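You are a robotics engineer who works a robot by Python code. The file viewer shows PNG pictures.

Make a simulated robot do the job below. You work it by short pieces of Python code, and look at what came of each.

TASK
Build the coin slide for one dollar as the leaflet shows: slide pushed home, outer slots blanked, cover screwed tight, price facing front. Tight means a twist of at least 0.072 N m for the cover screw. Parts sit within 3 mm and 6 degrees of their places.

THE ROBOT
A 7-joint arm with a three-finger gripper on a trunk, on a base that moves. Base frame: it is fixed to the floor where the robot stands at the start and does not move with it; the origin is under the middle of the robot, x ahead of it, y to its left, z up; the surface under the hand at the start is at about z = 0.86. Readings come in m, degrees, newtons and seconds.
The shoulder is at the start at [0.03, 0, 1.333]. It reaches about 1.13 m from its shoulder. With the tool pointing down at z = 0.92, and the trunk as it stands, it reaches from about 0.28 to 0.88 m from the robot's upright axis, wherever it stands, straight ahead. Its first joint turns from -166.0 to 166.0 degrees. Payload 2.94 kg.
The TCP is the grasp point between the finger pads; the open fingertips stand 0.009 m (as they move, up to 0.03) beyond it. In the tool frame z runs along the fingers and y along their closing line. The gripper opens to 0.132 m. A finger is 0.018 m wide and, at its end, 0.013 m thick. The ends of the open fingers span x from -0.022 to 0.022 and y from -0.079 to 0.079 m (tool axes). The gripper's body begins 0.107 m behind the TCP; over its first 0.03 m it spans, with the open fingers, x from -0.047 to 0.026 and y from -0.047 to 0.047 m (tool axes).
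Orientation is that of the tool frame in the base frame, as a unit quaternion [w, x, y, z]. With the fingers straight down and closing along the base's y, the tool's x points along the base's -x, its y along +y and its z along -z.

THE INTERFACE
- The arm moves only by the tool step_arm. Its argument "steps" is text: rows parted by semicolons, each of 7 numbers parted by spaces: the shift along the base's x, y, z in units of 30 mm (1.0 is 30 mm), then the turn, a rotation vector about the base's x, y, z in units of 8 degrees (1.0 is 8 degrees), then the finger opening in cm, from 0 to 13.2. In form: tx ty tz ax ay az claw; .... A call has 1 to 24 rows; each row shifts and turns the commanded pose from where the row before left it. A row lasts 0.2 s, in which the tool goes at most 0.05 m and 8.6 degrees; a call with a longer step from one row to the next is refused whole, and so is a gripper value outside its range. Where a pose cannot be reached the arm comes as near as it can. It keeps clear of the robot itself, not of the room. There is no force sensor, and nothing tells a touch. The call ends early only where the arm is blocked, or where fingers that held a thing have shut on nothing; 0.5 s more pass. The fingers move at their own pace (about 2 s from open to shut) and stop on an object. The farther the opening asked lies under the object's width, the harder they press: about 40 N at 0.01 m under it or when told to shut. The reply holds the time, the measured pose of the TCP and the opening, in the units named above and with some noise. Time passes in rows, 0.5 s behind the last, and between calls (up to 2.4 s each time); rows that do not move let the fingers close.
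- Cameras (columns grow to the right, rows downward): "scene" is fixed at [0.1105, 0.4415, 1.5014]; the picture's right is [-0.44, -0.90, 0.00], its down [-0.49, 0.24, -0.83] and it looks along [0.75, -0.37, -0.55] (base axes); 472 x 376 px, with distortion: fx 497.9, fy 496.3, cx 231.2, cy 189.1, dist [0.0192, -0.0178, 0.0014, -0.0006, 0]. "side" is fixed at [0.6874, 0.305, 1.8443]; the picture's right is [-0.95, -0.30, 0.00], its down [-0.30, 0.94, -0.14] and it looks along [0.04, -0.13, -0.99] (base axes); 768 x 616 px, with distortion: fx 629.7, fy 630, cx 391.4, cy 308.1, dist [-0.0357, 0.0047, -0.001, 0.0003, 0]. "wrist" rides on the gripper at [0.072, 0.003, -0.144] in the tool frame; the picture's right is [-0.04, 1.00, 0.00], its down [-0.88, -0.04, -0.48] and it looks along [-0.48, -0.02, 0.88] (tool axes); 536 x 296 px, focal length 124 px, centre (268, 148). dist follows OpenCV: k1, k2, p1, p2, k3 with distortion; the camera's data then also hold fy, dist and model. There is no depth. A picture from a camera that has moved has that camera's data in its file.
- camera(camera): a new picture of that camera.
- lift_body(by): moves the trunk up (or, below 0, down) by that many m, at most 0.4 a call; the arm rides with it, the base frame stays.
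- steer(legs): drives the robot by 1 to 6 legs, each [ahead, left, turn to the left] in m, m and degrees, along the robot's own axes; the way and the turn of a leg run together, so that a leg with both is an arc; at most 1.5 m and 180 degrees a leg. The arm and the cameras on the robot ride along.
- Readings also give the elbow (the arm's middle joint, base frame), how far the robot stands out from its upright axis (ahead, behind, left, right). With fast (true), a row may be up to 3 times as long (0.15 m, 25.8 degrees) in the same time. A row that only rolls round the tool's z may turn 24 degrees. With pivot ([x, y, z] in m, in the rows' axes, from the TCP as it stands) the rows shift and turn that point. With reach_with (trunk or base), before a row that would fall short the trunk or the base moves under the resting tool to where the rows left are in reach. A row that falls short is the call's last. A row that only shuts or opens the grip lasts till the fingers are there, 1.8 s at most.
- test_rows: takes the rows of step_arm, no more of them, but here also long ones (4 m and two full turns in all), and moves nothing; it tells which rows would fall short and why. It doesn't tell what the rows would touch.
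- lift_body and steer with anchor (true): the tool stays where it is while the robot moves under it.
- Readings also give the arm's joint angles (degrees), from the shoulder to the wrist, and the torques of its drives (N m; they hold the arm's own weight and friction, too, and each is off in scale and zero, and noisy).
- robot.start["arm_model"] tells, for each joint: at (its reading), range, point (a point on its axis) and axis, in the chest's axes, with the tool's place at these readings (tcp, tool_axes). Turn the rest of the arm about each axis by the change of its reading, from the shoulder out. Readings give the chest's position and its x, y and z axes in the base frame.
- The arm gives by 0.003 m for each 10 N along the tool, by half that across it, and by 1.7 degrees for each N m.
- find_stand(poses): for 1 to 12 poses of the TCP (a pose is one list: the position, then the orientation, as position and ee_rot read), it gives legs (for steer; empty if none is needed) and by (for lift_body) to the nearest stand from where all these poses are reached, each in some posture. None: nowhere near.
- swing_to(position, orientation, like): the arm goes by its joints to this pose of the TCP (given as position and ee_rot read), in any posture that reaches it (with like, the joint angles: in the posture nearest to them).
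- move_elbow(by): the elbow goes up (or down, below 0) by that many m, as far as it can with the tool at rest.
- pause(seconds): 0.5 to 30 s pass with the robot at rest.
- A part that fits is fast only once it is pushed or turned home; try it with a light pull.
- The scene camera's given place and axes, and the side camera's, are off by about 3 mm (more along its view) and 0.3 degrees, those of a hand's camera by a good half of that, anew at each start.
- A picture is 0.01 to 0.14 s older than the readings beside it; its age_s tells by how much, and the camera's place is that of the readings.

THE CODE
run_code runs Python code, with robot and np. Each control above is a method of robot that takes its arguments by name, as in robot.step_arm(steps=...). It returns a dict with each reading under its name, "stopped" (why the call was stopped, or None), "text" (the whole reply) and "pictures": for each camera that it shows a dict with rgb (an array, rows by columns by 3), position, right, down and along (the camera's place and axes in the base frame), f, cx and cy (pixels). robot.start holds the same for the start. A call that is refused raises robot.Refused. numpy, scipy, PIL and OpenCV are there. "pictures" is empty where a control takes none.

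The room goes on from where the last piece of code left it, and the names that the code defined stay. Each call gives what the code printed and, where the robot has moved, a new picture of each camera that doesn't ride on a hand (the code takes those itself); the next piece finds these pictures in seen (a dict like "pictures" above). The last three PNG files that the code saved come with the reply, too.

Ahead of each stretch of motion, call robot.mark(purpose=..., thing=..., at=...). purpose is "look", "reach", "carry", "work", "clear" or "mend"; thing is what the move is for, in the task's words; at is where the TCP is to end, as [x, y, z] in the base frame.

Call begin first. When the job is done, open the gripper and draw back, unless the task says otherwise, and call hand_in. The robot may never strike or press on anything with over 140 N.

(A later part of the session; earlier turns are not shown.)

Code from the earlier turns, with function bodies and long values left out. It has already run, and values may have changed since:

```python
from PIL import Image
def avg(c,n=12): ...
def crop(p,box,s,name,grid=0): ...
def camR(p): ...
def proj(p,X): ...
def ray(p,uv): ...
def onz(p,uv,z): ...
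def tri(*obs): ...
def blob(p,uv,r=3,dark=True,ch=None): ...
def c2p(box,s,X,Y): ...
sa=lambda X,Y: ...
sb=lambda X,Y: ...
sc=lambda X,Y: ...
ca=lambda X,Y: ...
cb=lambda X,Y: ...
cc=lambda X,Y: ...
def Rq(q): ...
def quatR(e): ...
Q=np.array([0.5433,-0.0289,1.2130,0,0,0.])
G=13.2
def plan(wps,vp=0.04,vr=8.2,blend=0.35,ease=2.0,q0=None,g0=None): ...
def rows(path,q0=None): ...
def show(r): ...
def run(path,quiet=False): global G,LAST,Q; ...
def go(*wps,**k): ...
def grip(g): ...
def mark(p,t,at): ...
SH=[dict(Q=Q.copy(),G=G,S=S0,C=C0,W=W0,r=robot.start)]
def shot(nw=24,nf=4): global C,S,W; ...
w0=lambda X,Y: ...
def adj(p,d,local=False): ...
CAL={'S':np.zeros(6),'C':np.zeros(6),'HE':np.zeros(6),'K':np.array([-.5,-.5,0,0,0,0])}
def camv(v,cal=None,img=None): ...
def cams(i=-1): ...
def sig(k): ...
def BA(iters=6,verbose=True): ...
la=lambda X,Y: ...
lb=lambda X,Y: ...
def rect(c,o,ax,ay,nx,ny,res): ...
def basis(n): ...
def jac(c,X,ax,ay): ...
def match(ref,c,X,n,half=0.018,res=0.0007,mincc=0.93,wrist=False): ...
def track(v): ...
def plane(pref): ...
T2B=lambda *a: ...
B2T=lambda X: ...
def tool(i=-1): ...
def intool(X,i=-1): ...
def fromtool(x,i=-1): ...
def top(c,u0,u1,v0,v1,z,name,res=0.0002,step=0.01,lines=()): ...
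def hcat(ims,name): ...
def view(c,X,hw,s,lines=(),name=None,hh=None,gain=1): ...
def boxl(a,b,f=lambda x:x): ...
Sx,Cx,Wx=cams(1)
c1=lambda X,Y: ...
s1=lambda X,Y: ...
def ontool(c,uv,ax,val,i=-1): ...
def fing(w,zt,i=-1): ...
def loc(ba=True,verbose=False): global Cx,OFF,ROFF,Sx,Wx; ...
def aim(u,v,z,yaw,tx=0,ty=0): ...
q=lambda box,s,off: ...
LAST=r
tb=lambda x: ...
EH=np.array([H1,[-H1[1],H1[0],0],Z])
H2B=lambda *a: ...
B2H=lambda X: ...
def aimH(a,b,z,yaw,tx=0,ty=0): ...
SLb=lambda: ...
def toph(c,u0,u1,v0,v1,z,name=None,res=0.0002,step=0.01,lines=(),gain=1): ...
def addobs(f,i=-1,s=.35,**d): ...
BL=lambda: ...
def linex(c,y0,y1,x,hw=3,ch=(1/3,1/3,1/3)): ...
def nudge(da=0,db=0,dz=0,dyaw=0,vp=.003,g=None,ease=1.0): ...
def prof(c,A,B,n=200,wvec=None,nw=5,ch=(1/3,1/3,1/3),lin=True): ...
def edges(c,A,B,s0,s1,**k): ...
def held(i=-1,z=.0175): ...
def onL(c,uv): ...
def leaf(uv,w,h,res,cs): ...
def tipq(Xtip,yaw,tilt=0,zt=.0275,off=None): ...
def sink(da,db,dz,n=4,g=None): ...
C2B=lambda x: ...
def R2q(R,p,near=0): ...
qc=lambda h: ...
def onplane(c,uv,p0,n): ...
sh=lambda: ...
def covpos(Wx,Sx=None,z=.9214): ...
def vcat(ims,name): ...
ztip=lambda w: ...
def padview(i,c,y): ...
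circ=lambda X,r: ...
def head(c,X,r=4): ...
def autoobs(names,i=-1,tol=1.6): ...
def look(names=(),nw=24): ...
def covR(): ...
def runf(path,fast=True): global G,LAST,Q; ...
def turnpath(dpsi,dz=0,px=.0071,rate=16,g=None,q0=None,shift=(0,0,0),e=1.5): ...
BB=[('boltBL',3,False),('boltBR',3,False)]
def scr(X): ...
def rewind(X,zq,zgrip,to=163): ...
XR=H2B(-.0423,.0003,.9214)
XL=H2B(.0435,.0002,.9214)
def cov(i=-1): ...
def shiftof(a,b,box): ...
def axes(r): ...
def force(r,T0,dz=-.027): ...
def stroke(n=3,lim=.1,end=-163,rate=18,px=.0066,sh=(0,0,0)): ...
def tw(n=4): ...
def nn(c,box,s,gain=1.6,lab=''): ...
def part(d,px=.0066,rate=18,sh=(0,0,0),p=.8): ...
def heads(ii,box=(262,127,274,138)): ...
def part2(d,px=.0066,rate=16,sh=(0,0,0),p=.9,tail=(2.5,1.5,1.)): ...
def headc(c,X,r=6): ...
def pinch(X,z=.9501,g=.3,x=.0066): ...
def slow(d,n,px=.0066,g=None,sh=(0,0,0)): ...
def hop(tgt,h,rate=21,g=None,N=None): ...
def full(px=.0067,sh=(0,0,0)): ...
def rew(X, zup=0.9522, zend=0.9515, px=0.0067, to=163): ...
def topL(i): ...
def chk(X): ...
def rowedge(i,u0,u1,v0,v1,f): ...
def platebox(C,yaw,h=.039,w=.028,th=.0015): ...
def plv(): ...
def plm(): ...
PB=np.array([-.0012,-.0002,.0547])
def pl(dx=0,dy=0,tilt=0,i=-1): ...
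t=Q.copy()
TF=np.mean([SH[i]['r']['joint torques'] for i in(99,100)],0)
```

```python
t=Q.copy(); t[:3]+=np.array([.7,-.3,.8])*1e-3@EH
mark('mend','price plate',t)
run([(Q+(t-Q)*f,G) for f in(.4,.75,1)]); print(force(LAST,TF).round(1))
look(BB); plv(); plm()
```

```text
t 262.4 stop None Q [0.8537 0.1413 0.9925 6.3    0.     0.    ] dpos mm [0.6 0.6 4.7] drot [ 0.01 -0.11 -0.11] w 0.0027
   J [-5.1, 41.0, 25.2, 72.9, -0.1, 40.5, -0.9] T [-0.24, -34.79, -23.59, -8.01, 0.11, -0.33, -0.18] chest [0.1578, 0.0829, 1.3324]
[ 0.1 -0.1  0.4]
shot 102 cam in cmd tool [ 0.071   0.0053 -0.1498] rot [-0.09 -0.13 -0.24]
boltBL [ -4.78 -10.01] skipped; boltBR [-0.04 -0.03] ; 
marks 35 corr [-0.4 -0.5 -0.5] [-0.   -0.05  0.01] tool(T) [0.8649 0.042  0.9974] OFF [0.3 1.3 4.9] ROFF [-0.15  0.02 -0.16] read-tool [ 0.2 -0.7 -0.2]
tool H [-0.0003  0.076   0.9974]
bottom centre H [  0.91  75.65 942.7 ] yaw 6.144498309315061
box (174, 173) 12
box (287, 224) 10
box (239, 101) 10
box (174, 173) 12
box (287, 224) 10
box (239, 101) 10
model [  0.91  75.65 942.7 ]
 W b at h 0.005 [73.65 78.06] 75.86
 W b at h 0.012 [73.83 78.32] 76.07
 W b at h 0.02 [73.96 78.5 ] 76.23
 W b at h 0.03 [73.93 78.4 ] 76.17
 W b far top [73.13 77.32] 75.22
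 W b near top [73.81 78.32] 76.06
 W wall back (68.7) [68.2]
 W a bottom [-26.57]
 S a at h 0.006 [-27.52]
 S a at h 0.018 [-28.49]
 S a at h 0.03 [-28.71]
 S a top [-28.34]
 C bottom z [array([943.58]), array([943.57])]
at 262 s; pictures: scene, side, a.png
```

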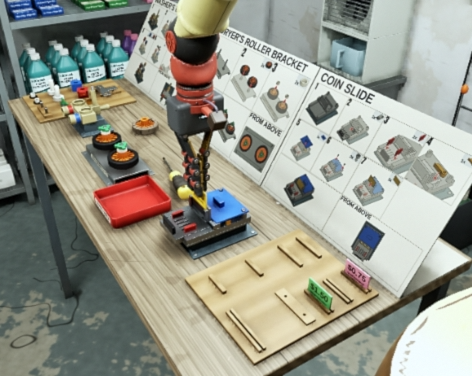

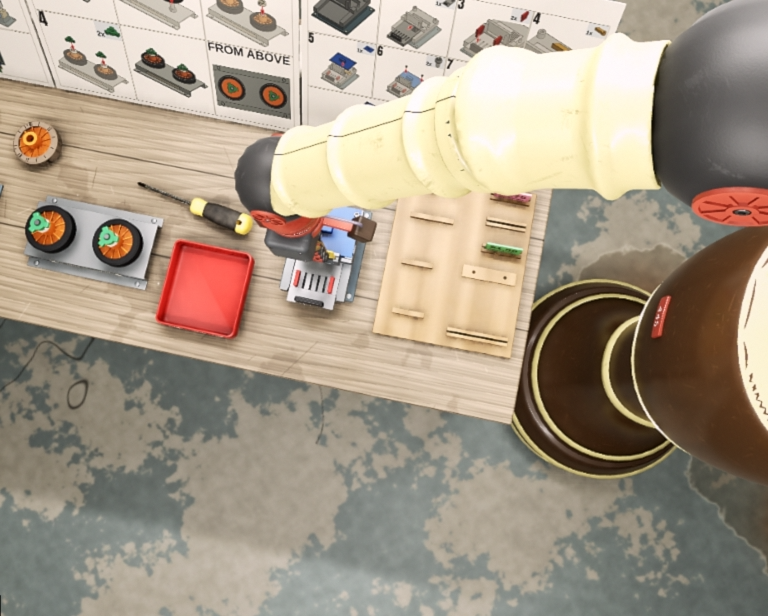

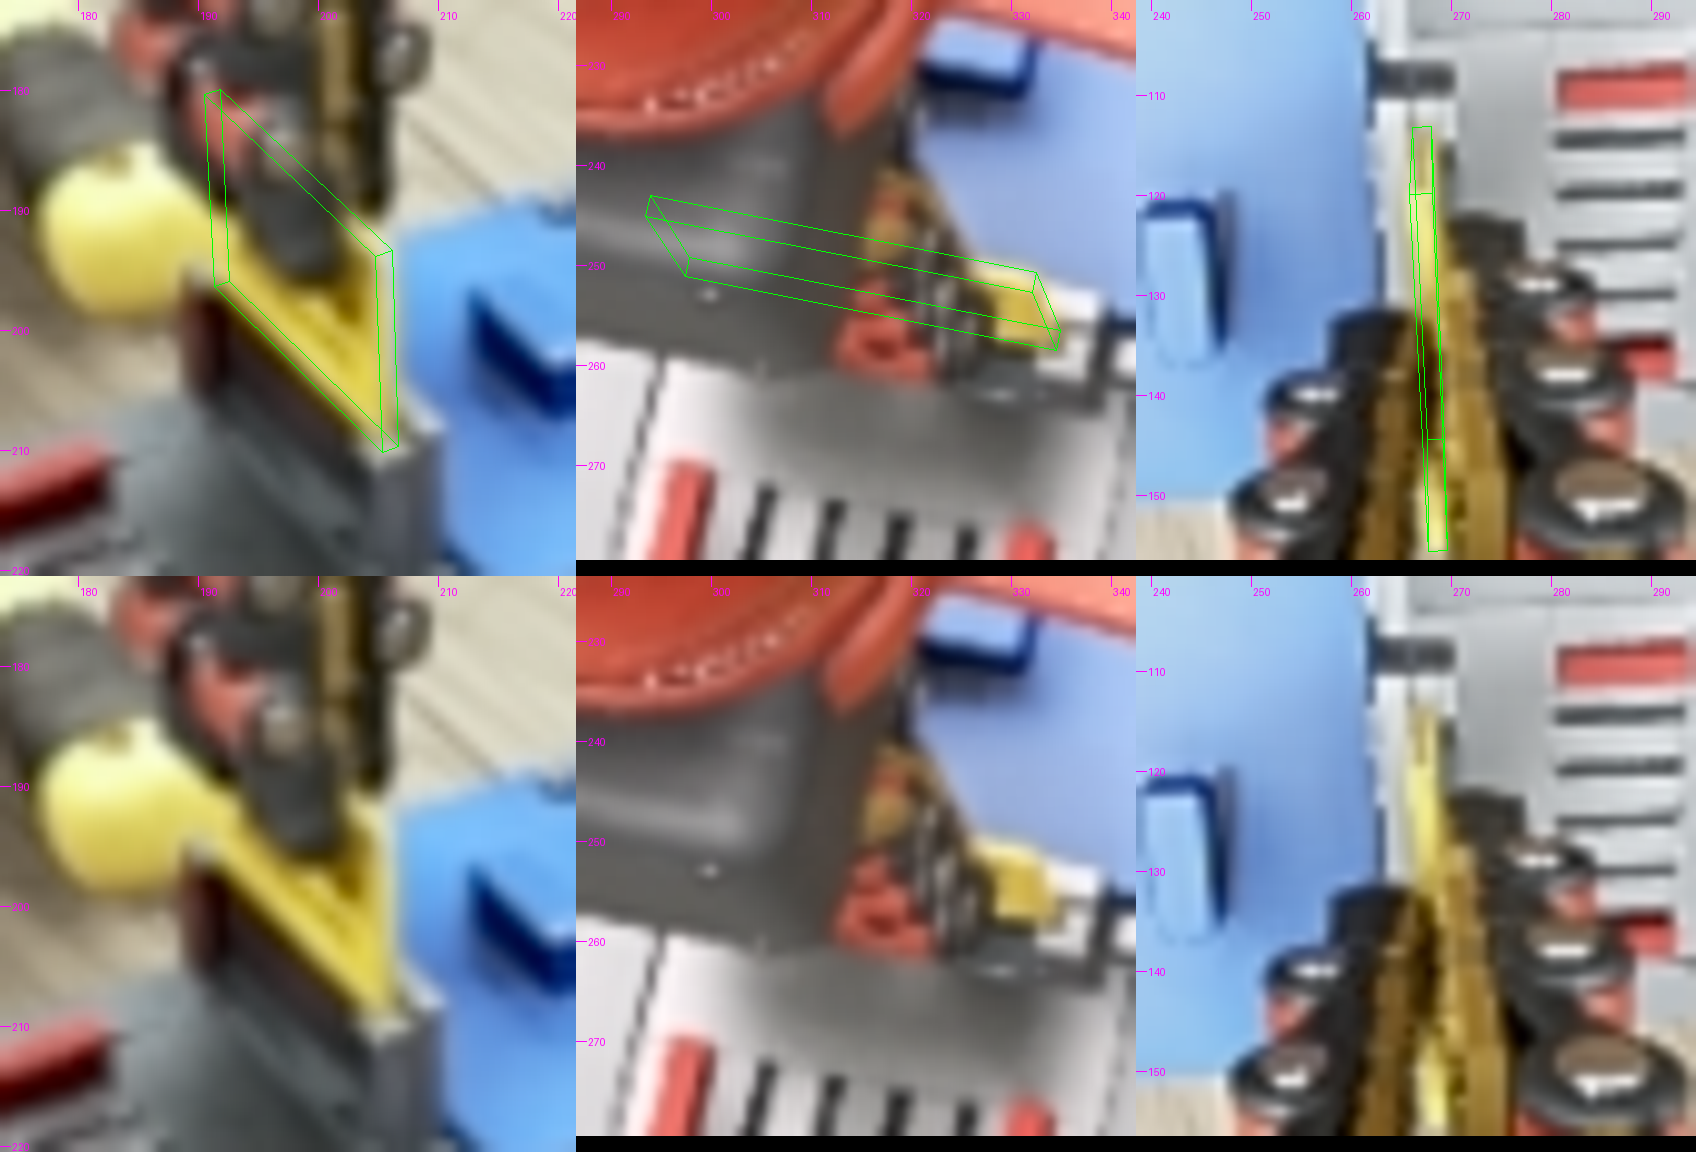

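```python
PB=np.array([-.0009,-.0001,.0537])
def pl(dx=0,dy=0,tilt=0,i=-1): return boxl([-.028,-.0015,0],[.028,.0015,.037],lambda x:fromtool(x+[PB[0]+dx,PB[1]+dy,.0167],i))
t=Q.copy(); t[:3]+=np.array([-.1,.2,-19.5])*1e-3@EH
mark('carry','price plate',t)
go((t,None),vp=.004,ease=2); print(force(LAST,TF).round(1))
look(BB); plv(); plm()
```

```text
t 264.0 stop None Q [0.8536 0.1415 0.973  6.3    0.     0.    ] dpos mm [2.9 2.  4.5] drot [ 0.01 -0.11 -0.11] w 0.0027
   J [-5.1, 42.7, 25.6, 71.9, -0.1, 39.3, -0.9] T [-1.0, -34.89, -23.5, -7.86, 0.04, -0.32, -0.14] chest [0.158, 0.0829, 1.3324]
[ 0.1 -0.1  0.5]
shot 103 cam in cmd tool [ 0.0699  0.0064 -0.1483] rot [-0.18 -0.18 -0.29]
boltBL [-3.27 -8.75] skipped; boltBR [-0.07  0.07] ; 
marks 30 corr [-0.7 -1.4  0.8] [0.06 0.01 0.04] tool(T) [0.8654 0.0423 0.9776] OFF [0.9 1.5 4.6] ROFF [-0.18  0.03 -0.18] read-tool [ 2.   0.5 -0.1]
tool H [0.0002 0.0764 0.9776]
bottom centre H [  1.08  76.09 923.94] yaw 6.124177732907159
box (174, 181) 12
box (288, 227) 10
box (239, 101) 10
box (174, 181) 12
box (288, 227) 10
box (239, 101) 10
model [  1.08  76.09 923.94]
 W b at h 0.005 [72.26 77.53] 74.9
 W b at h 0.012 [73.59 77.89] 75.74
 W b at h 0.02 [73.8  77.99] 75.9
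 W b at h 0.03 [73.96 78.13] 76.04
 W b far top [73.71 77.68] 75.69
 W b near top [74.16 78.51] 76.34
 W wall back (68.7) [69.05]
 W a bottom [-24.1]
 S a at h 0.006 [-24.18]
 S a at h 0.018 [-25.97]
 S a at h 0.03 [-27.89]
 S a top [-28.15]
 C bottom z [array([925.03]), array([924.99])]
at 264 s; pictures: scene, side, a.png
```

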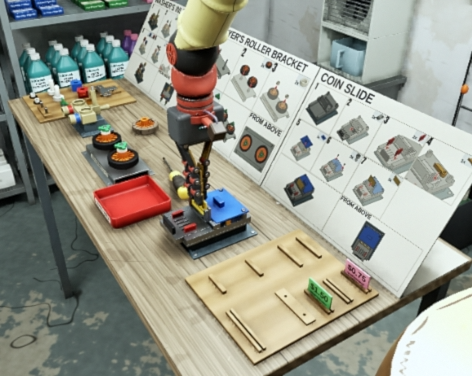

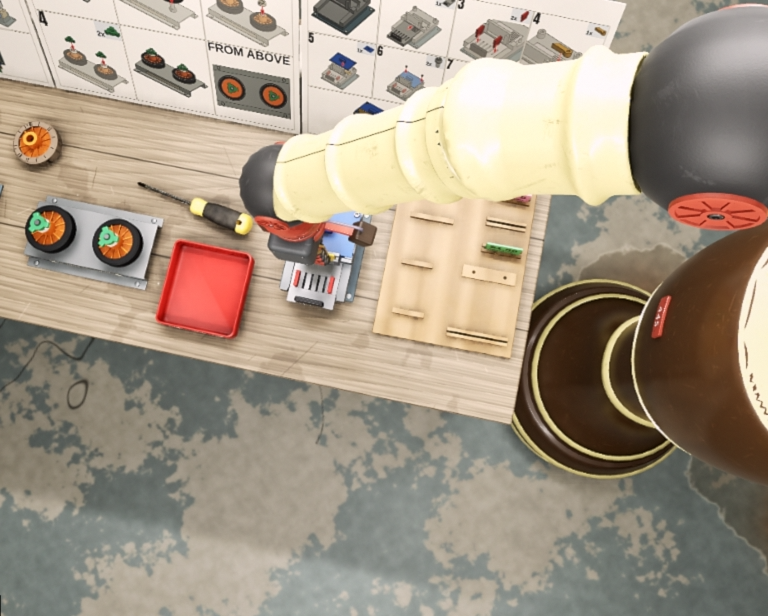

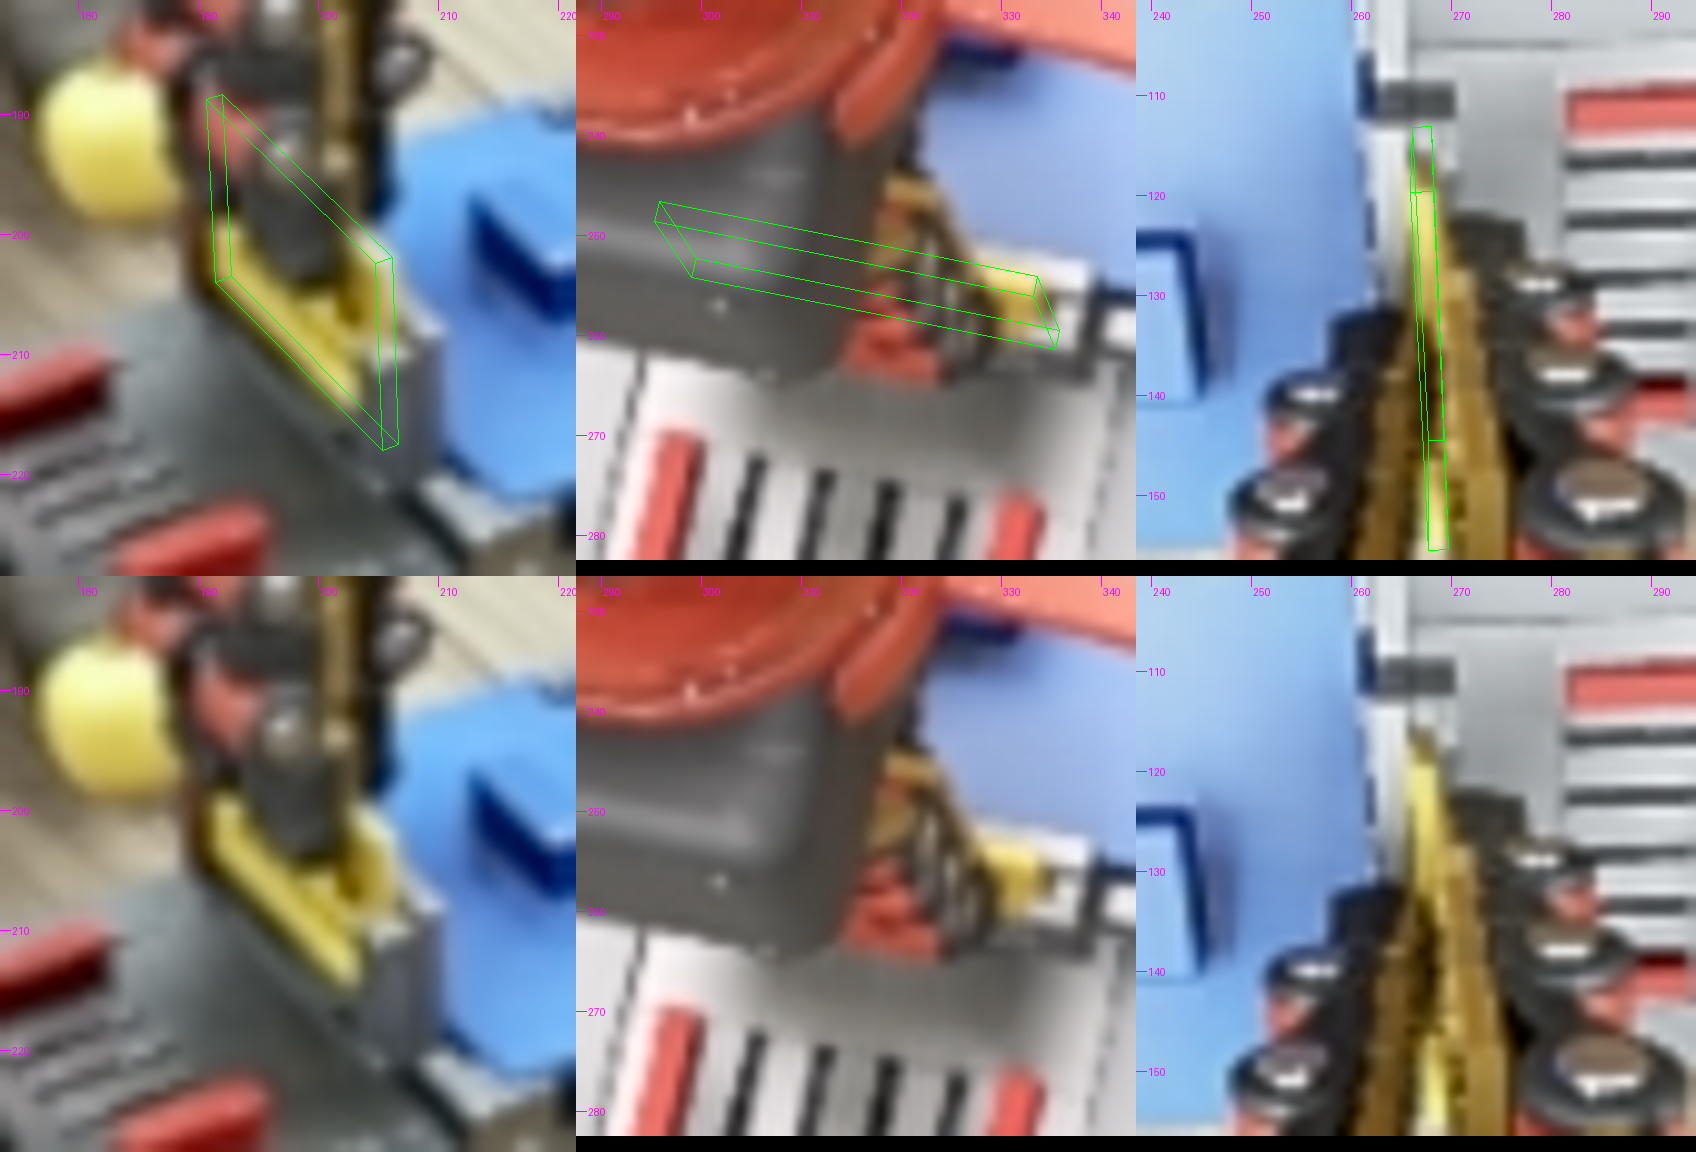

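```python
t=Q.copy(); t[2]-=.004; mark('work','price plate',t)
go((t,None),vp=.0016,ease=1); print(force(LAST,TF).round(1))
look(BB); plv(); plm()
```

```text
t 264.9 stop None Q [0.8536 0.1415 0.969  6.3    0.     0.    ] dpos mm [ 1.7 -0.2  6.4] drot [ 0.01 -0.11 -0.11] w 0.0027
   J [-5.1, 42.9, 25.7, 71.9, 0.0, 39.0, -0.9] T [0.78, -34.07, -23.22, -7.65, -0.02, -0.18, -0.27] chest [0.1577, 0.0831, 1.3324]
[0.5 0.8 0.8]
shot 104 cam in cmd tool [ 0.0722  0.0051 -0.1505] rot [-0.04 -0.18 -0.35]
boltBL [ -4.69 -10.65] skipped; boltBR [-0.17 -0.06] ; 
marks 33 corr [ 0.3 -0.3 -0.1] [-0.01 -0.03  0.1 ] tool(T) [0.8644 0.0421 0.975 ] OFF [-0.   1.2  6. ] ROFF [-0.11 -0.01 -0.18] read-tool [ 1.7 -1.4  0.4]
tool H [-0.0007  0.0761  0.975 ]
bottom centre H [  0.16  75.92 921.33] yaw 6.115422878784569
box (175, 183) 12
box (289, 227) 10
box (239, 101) 10
box (175, 183) 12
box (289, 227) 10
box (239, 101) 10
model [  0.16  75.92 921.33]
 W b at h 0.005 [72.39 74.67 78.23] 75.1
 W b at h 0.012 [72.45 77.33] 74.89
 W b at h 0.02 [73.69 77.97] 75.83
 W b at h 0.03 [73.88 78.11] 76.0
 W b far top [73.53 77.44] 75.48
 W b near top [73.97 78.39] 76.18
 W wall back (68.7) [68.89]
 W a bottom [-24.69]
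 S a at h 0.006 [-24.62]
 S a at h 0.018 [-25.94]
 S a at h 0.03 [-28.26]
 S a top [-29.05]
 C bottom z [array([922.41]), array([922.48])]
at 265 s; pictures: scene, side, a.png
```

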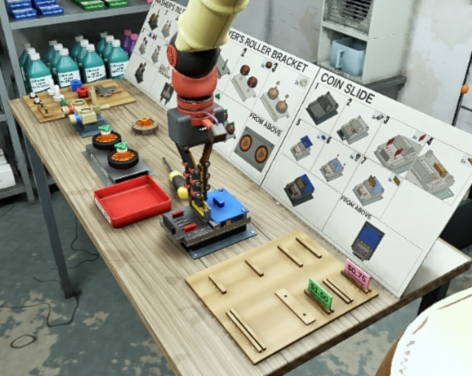

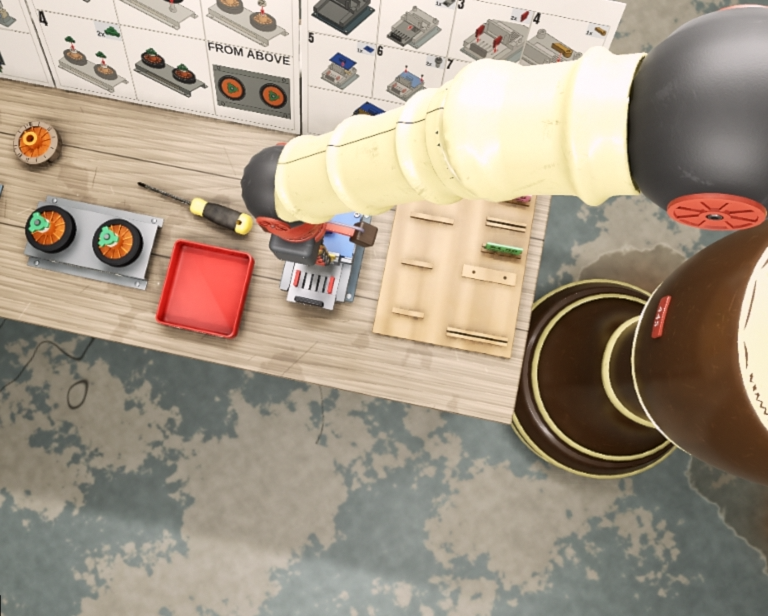

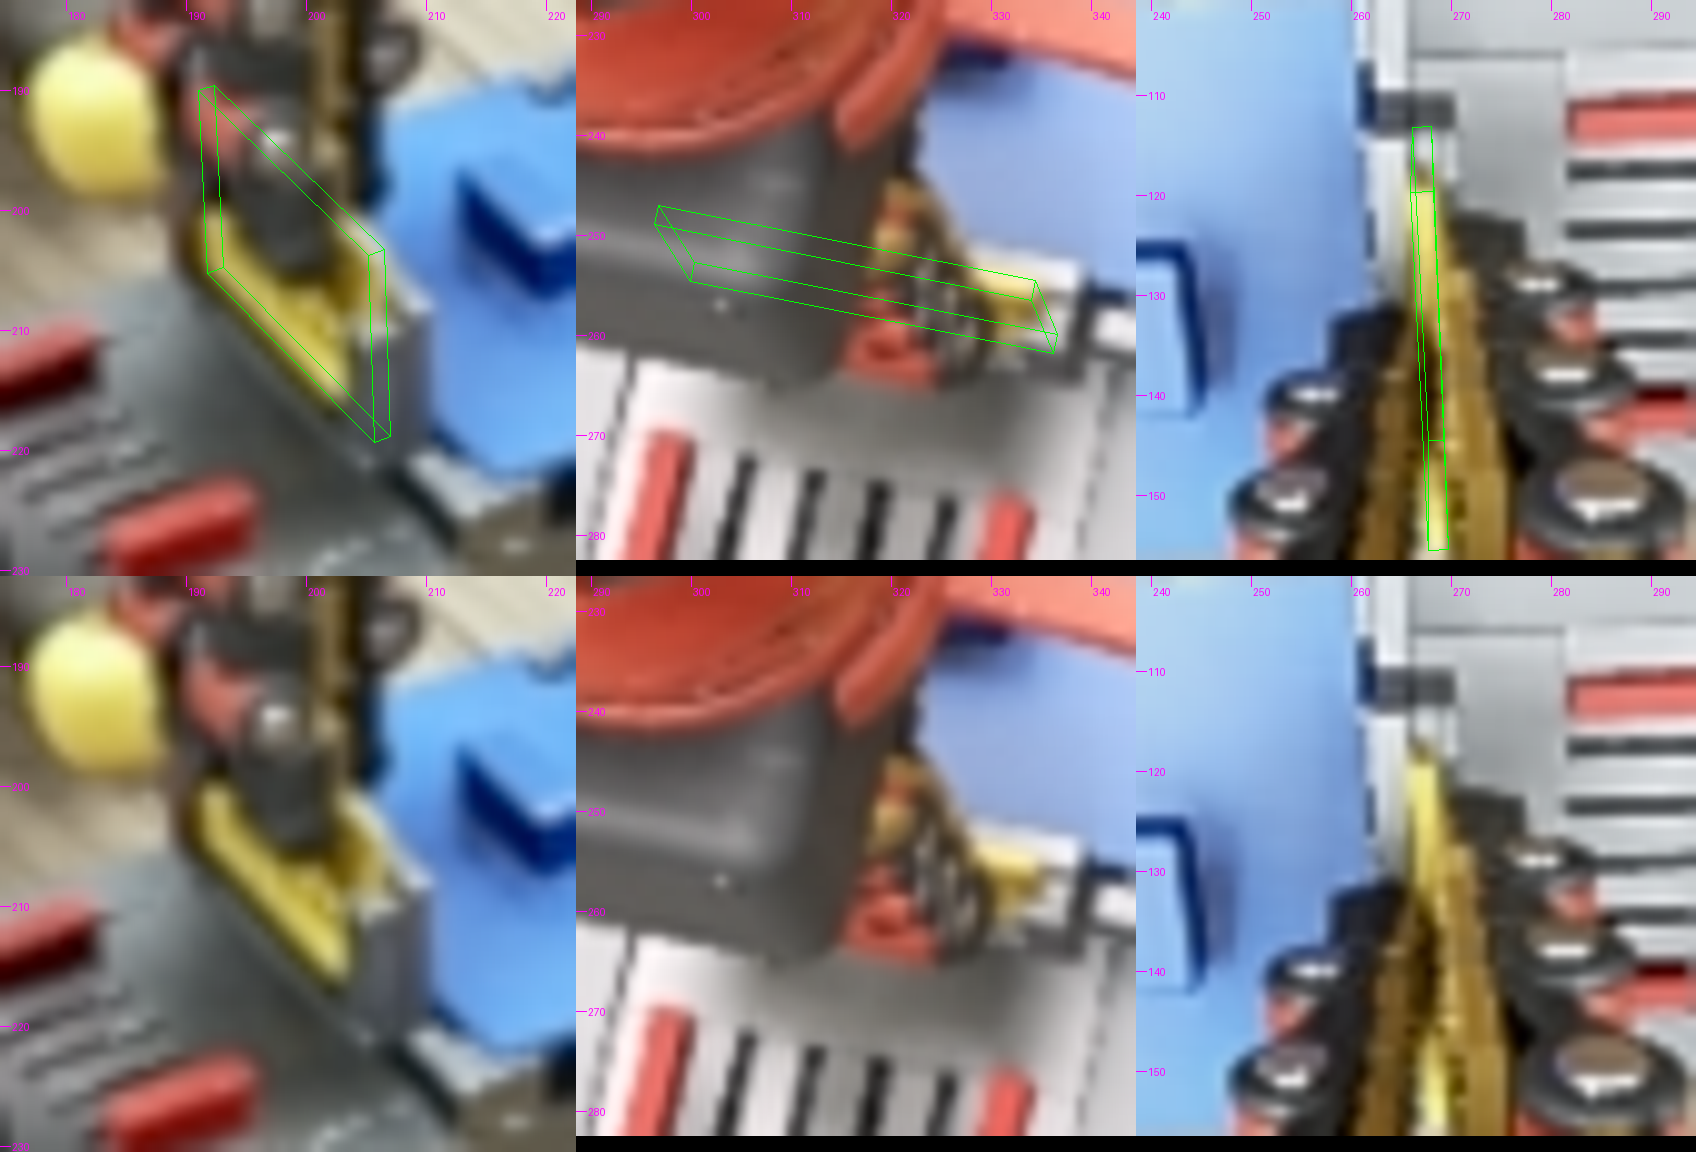

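```python
t=Q.copy(); t[2]+=.0015; u=Q.copy(); u[2]+=.035
mark('clear','price plate',u)
run([(t,2.0),(t,2.0)]+plan([(u,2.0)],vp=.012,q0=t))
look(BB)
print(' C bottom z',[edges(Cx,H2B(aa,.078,.916),H2B(aa,.078,.926),916,926,wvec=EH[0]*.008,ch=(1,1,0),lin=False,nw=21) for aa in(-.015,.015)])
hcat([view(Cx,H2B(0,.075,.925),50,8,gain=1.3),view(Wx,H2B(0,.07,.92),64,7,hh=50)],'a.png')
```

```text
t 266.6 stop None Q [0.8536 0.1415 1.004  6.3    0.     0.    ] dpos mm [1.  0.6 3.6] drot [ 0.    0.   -0.11] w 0.0201
   J [-5.1, 40.0, 25.0, 73.2, -0.1, 41.4, -0.8] T [-0.31, -33.73, -24.04, -8.32, 0.12, -0.21, -0.21] chest [0.1576, 0.0829, 1.3324]
shot 105 cam in cmd tool [ 0.0705  0.005  -0.1482] rot [-0.14 -0.15 -0.19]
boltBL [-4.59 -9.95] skipped; boltBR [-0.19  0.  ] ; 
marks 36 corr [-1.1 -0.4  0.5] [ 0.    0.02 -0.07] tool(T) [0.8644 0.042  1.0082] OFF [-0.   1.   4.2] ROFF [-0.2   0.08 -0.19] read-tool [ 1.  -0.4 -0.6]
tool H [-0.0007  0.076   1.0082]
 C bottom z [array([922.45]), array([922.14])]
box (149, 160) 8
box (200, 73) 7
at 267 s; pictures: scene, side, a.png
```

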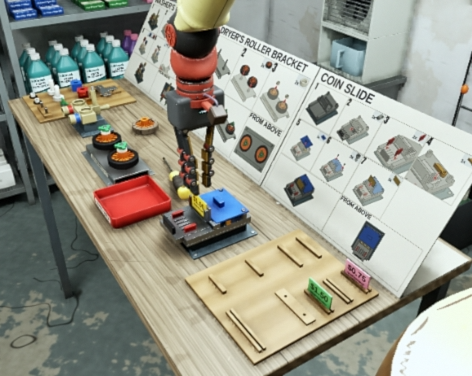

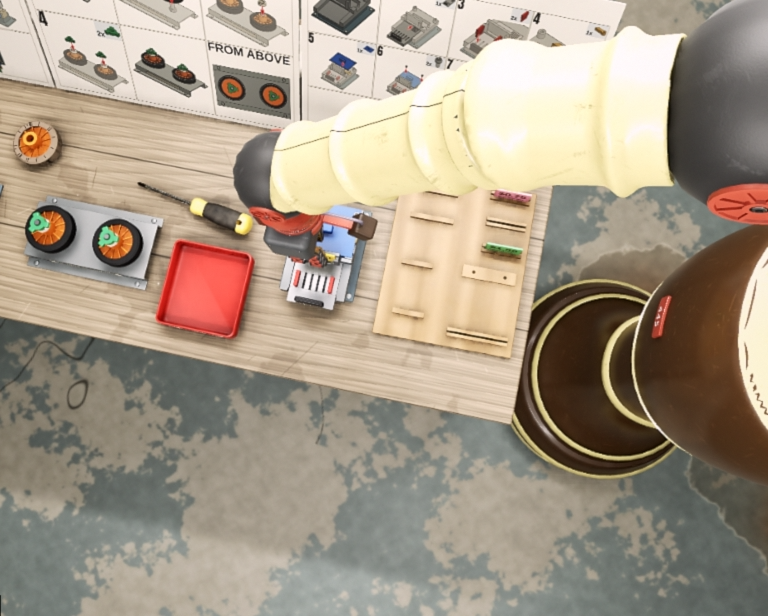

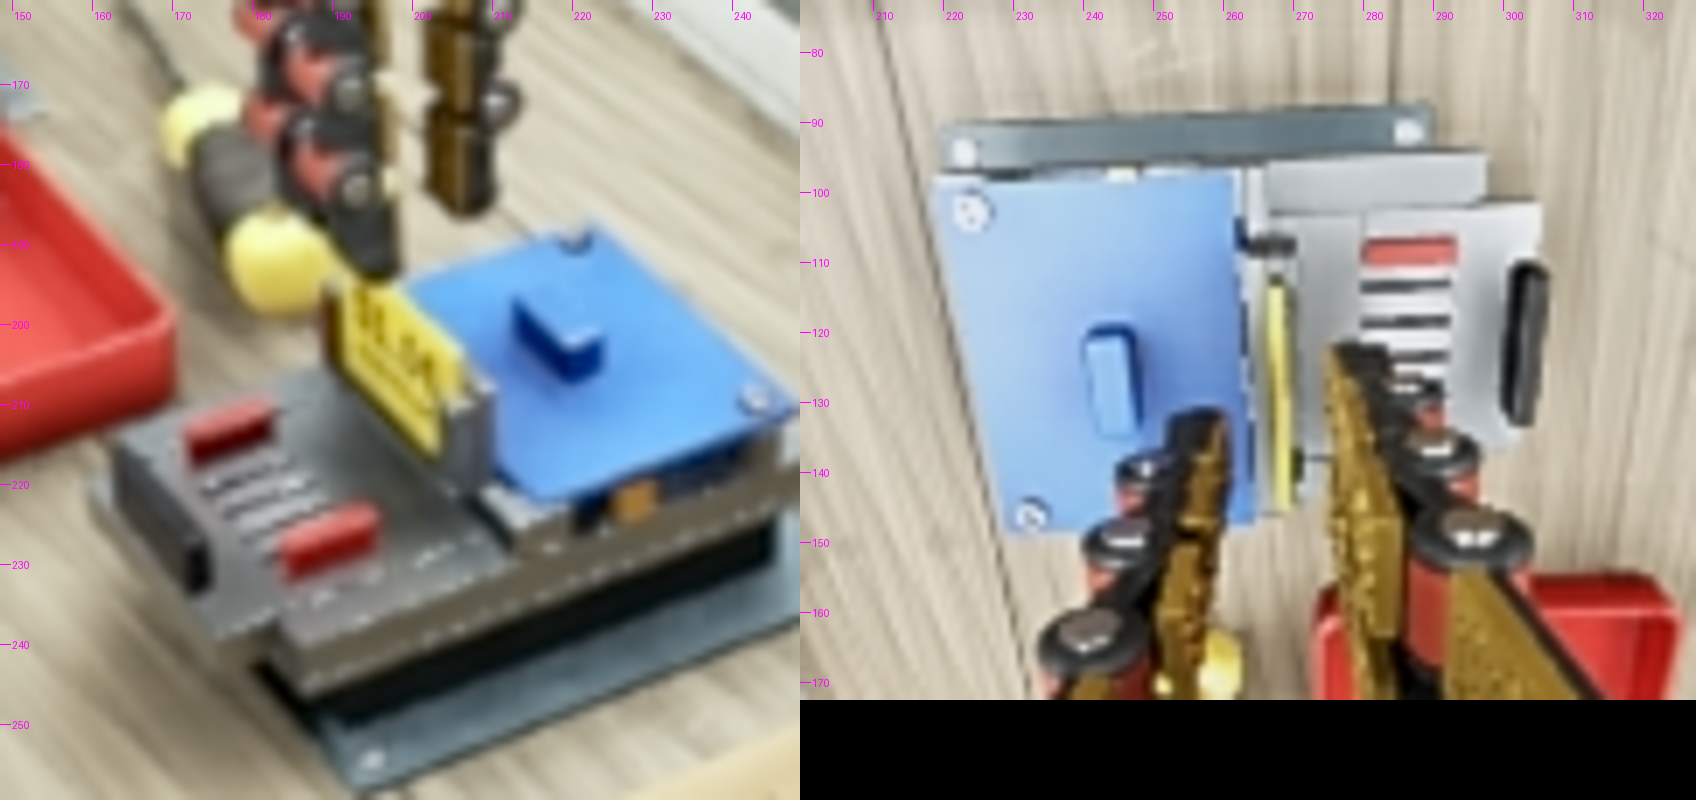

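```python
for i in(11,12,13,25,31,32,37,43,54,56,66,82,97,105):
    s,c,w=cams(i)
    print(i,'lip',edges(s,H2B(0,.132,.924),H2B(0,.152,.924),132,152,wvec=EH[0]*.012,nw=25,lin=False),'front',[edges(s,H2B(a,.142,.906),H2B(a,.151,.906),142,151,wvec=EH[0]*.003,nw=9,ch=(0,0,1),lin=False) for a in(-.027,.028)],
      'pawl b',edges(c,H2B(-.05,.025,.912),H2B(-.05,.058,.912),25,58,wvec=np.array([0,0,.002]),ch=(1,0,-1),lin=False))
cov()
hcat([toph(cams(i)[0],-.06,.06,-.02,.16,.906,res=.00025,step=.02) for i in(12,43,97)]+[toph(Wx,-.06,.06,-.02,.16,.906,res=.00025,step=.02)],'a.png')
hcat([view(cams(i)[1],H2B(-.02,.05,.91),40,7,gain=1.4) for i in(37,43,105)],'b.png')
```

```text
11 lip [138.49] front [array([146.76]), array([143.27, 147.2 , 149.62])] pawl b [27.67 44.97 56.62]
12 lip [139.51] front [array([146.99]), array([146.97])] pawl b [30.47]
13 lip [139.51] front [array([146.99]), array([146.95])] pawl b [31.04 46.   56.61]
25 lip [139.47] front [array([146.97]), array([146.84])] pawl b [29.93]
31 lip [140.17] front [array([147.77]), array([147.63])] pawl b [52.86]
32 lip [140.17] front [array([147.77]), array([147.62])] pawl b [37.93 56.07]
37 lip [140.17] front [array([147.76]), array([147.63])] pawl b [26.35 47.11]
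43 lip [140.17] front [array([147.77]), array([147.63])] pawl b [33.86 45.42]
54 lip [140.17] front [array([147.77]), array([147.63])] pawl b [33.91 45.36]
56 lip [140.17] front [array([147.77]), array([147.63])] pawl b [33.93 45.38]
66 lip [140.1] front [array([147.71]), array([147.52])] pawl b [34.06 45.62]
82 lip [139.92] front [array([147.66]), array([147.56])] pawl b [34.16 46.06]
97 lip [140.17] front [array([147.76]), array([147.63])] pawl b [34.2  46.01]
105 lip [139.91] front [array([147.64]), array([147.52])] pawl b [34.16 45.99]
-1 W back [array([-9.87]), array([-9.73])] W left [array([51.02]), array([50.65])] S left [array([48.24]), array([51.11])]
box (175, 177) 7
box (175, 177) 7
box (175, 177) 7
at 267 s; pictures: a.png, b.png
```

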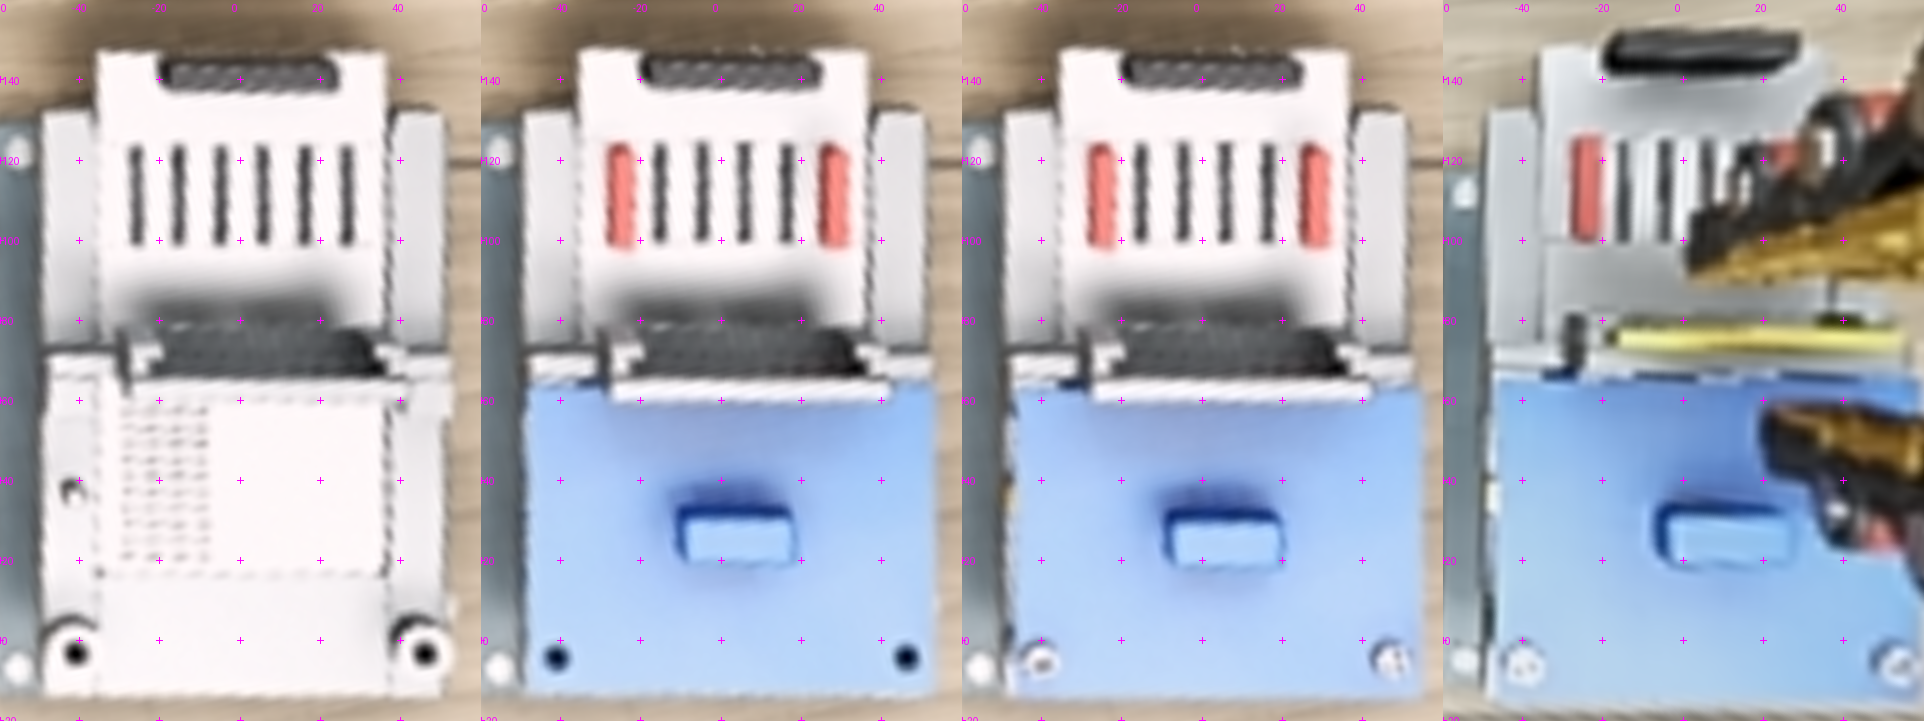

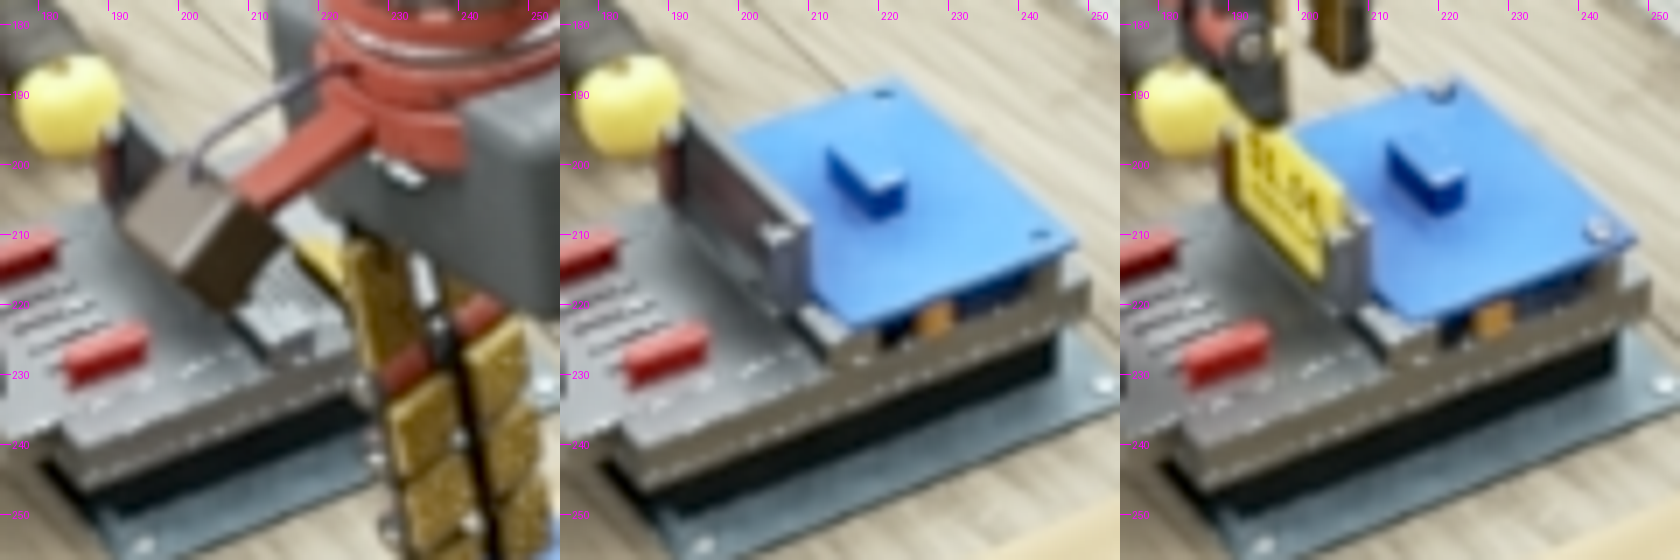

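```python
w1=Q.copy(); w1[2]+=.07; w2=Q.copy(); w2[:3]=[.66,.12,1.13]
mark('clear','coin slide',w2)
go((w1,5.0),(w2,8.0),vp=.035,blend=.7)
shot(8,12); i=len(SH)-1; CAL[i]=np.zeros(6); s,c,w=cams(i)
for j in(43,54,97,-1):
    cc=cams(j)[1]; print(j,'pawl b',[edges(cc,H2B(-.05,.025,z),H2B(-.05,.058,z),25,58,wvec=np.array([0,0,.001]),ch=(1,0,0),lin=False) for z in(.909,.911)])
for X,n in((XR,'R'),(XL,'L')):
    print(n,'side blob',B2H(onz(s,headc(s,X+[0,0,.003],4)[0],.9244))*1e3)
hcat([view(c,H2B(0,.065,.915),52,8,gain=1.3),view(s,H2B(0,.065,.915),64,7)],'a.png')
hcat([crop(s['rgbf'].clip(0,255).astype(np.uint8),(310,40,530,180),6,'/tmp/x.jpg')],'b.png')
hcat([Image.fromarray(SH[j]['S']['rgbf'].clip(0,255).astype(np.uint8)) for j in(0,-1)],'c.png')
```

```text
t 269.0 stop None Q [0.66 0.12 1.13 6.3  0.   0.  ] dpos mm [2.2 0.3 5.2] drot [ 0.11  0.01 -0.23] w 0.0797
   J [-4.5, 6.6, 30.9, 105.0, 0.2, 37.2, -1.8] T [-1.1, -21.72, -20.59, -7.53, 0.18, -0.15, -0.19] chest [0.1545, 0.0831, 1.3325]
shot 106 cam in cmd tool [ 0.0699  0.0034 -0.1488] rot [ 0.12 -0.11 -0.23]
43 pawl b [array([33.42, 44.45]), array([33.95, 44.5 ])]
54 pawl b [array([33.48, 44.65]), array([33.97, 44.52])]
97 pawl b [array([33.34, 44.7 ]), array([33.89, 45.4 ])]
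-1 pawl b [array([33.35, 44.66]), array([33.9 , 45.38])]
R side blob [-42.7282  -0.3309 924.4   ]
L side blob [ 44.1984  -0.4832 924.4   ]
box (152, 160) 8
box (256, 187) 7
at 269 s; pictures: scene, side, a.png, b.png, c.png
```

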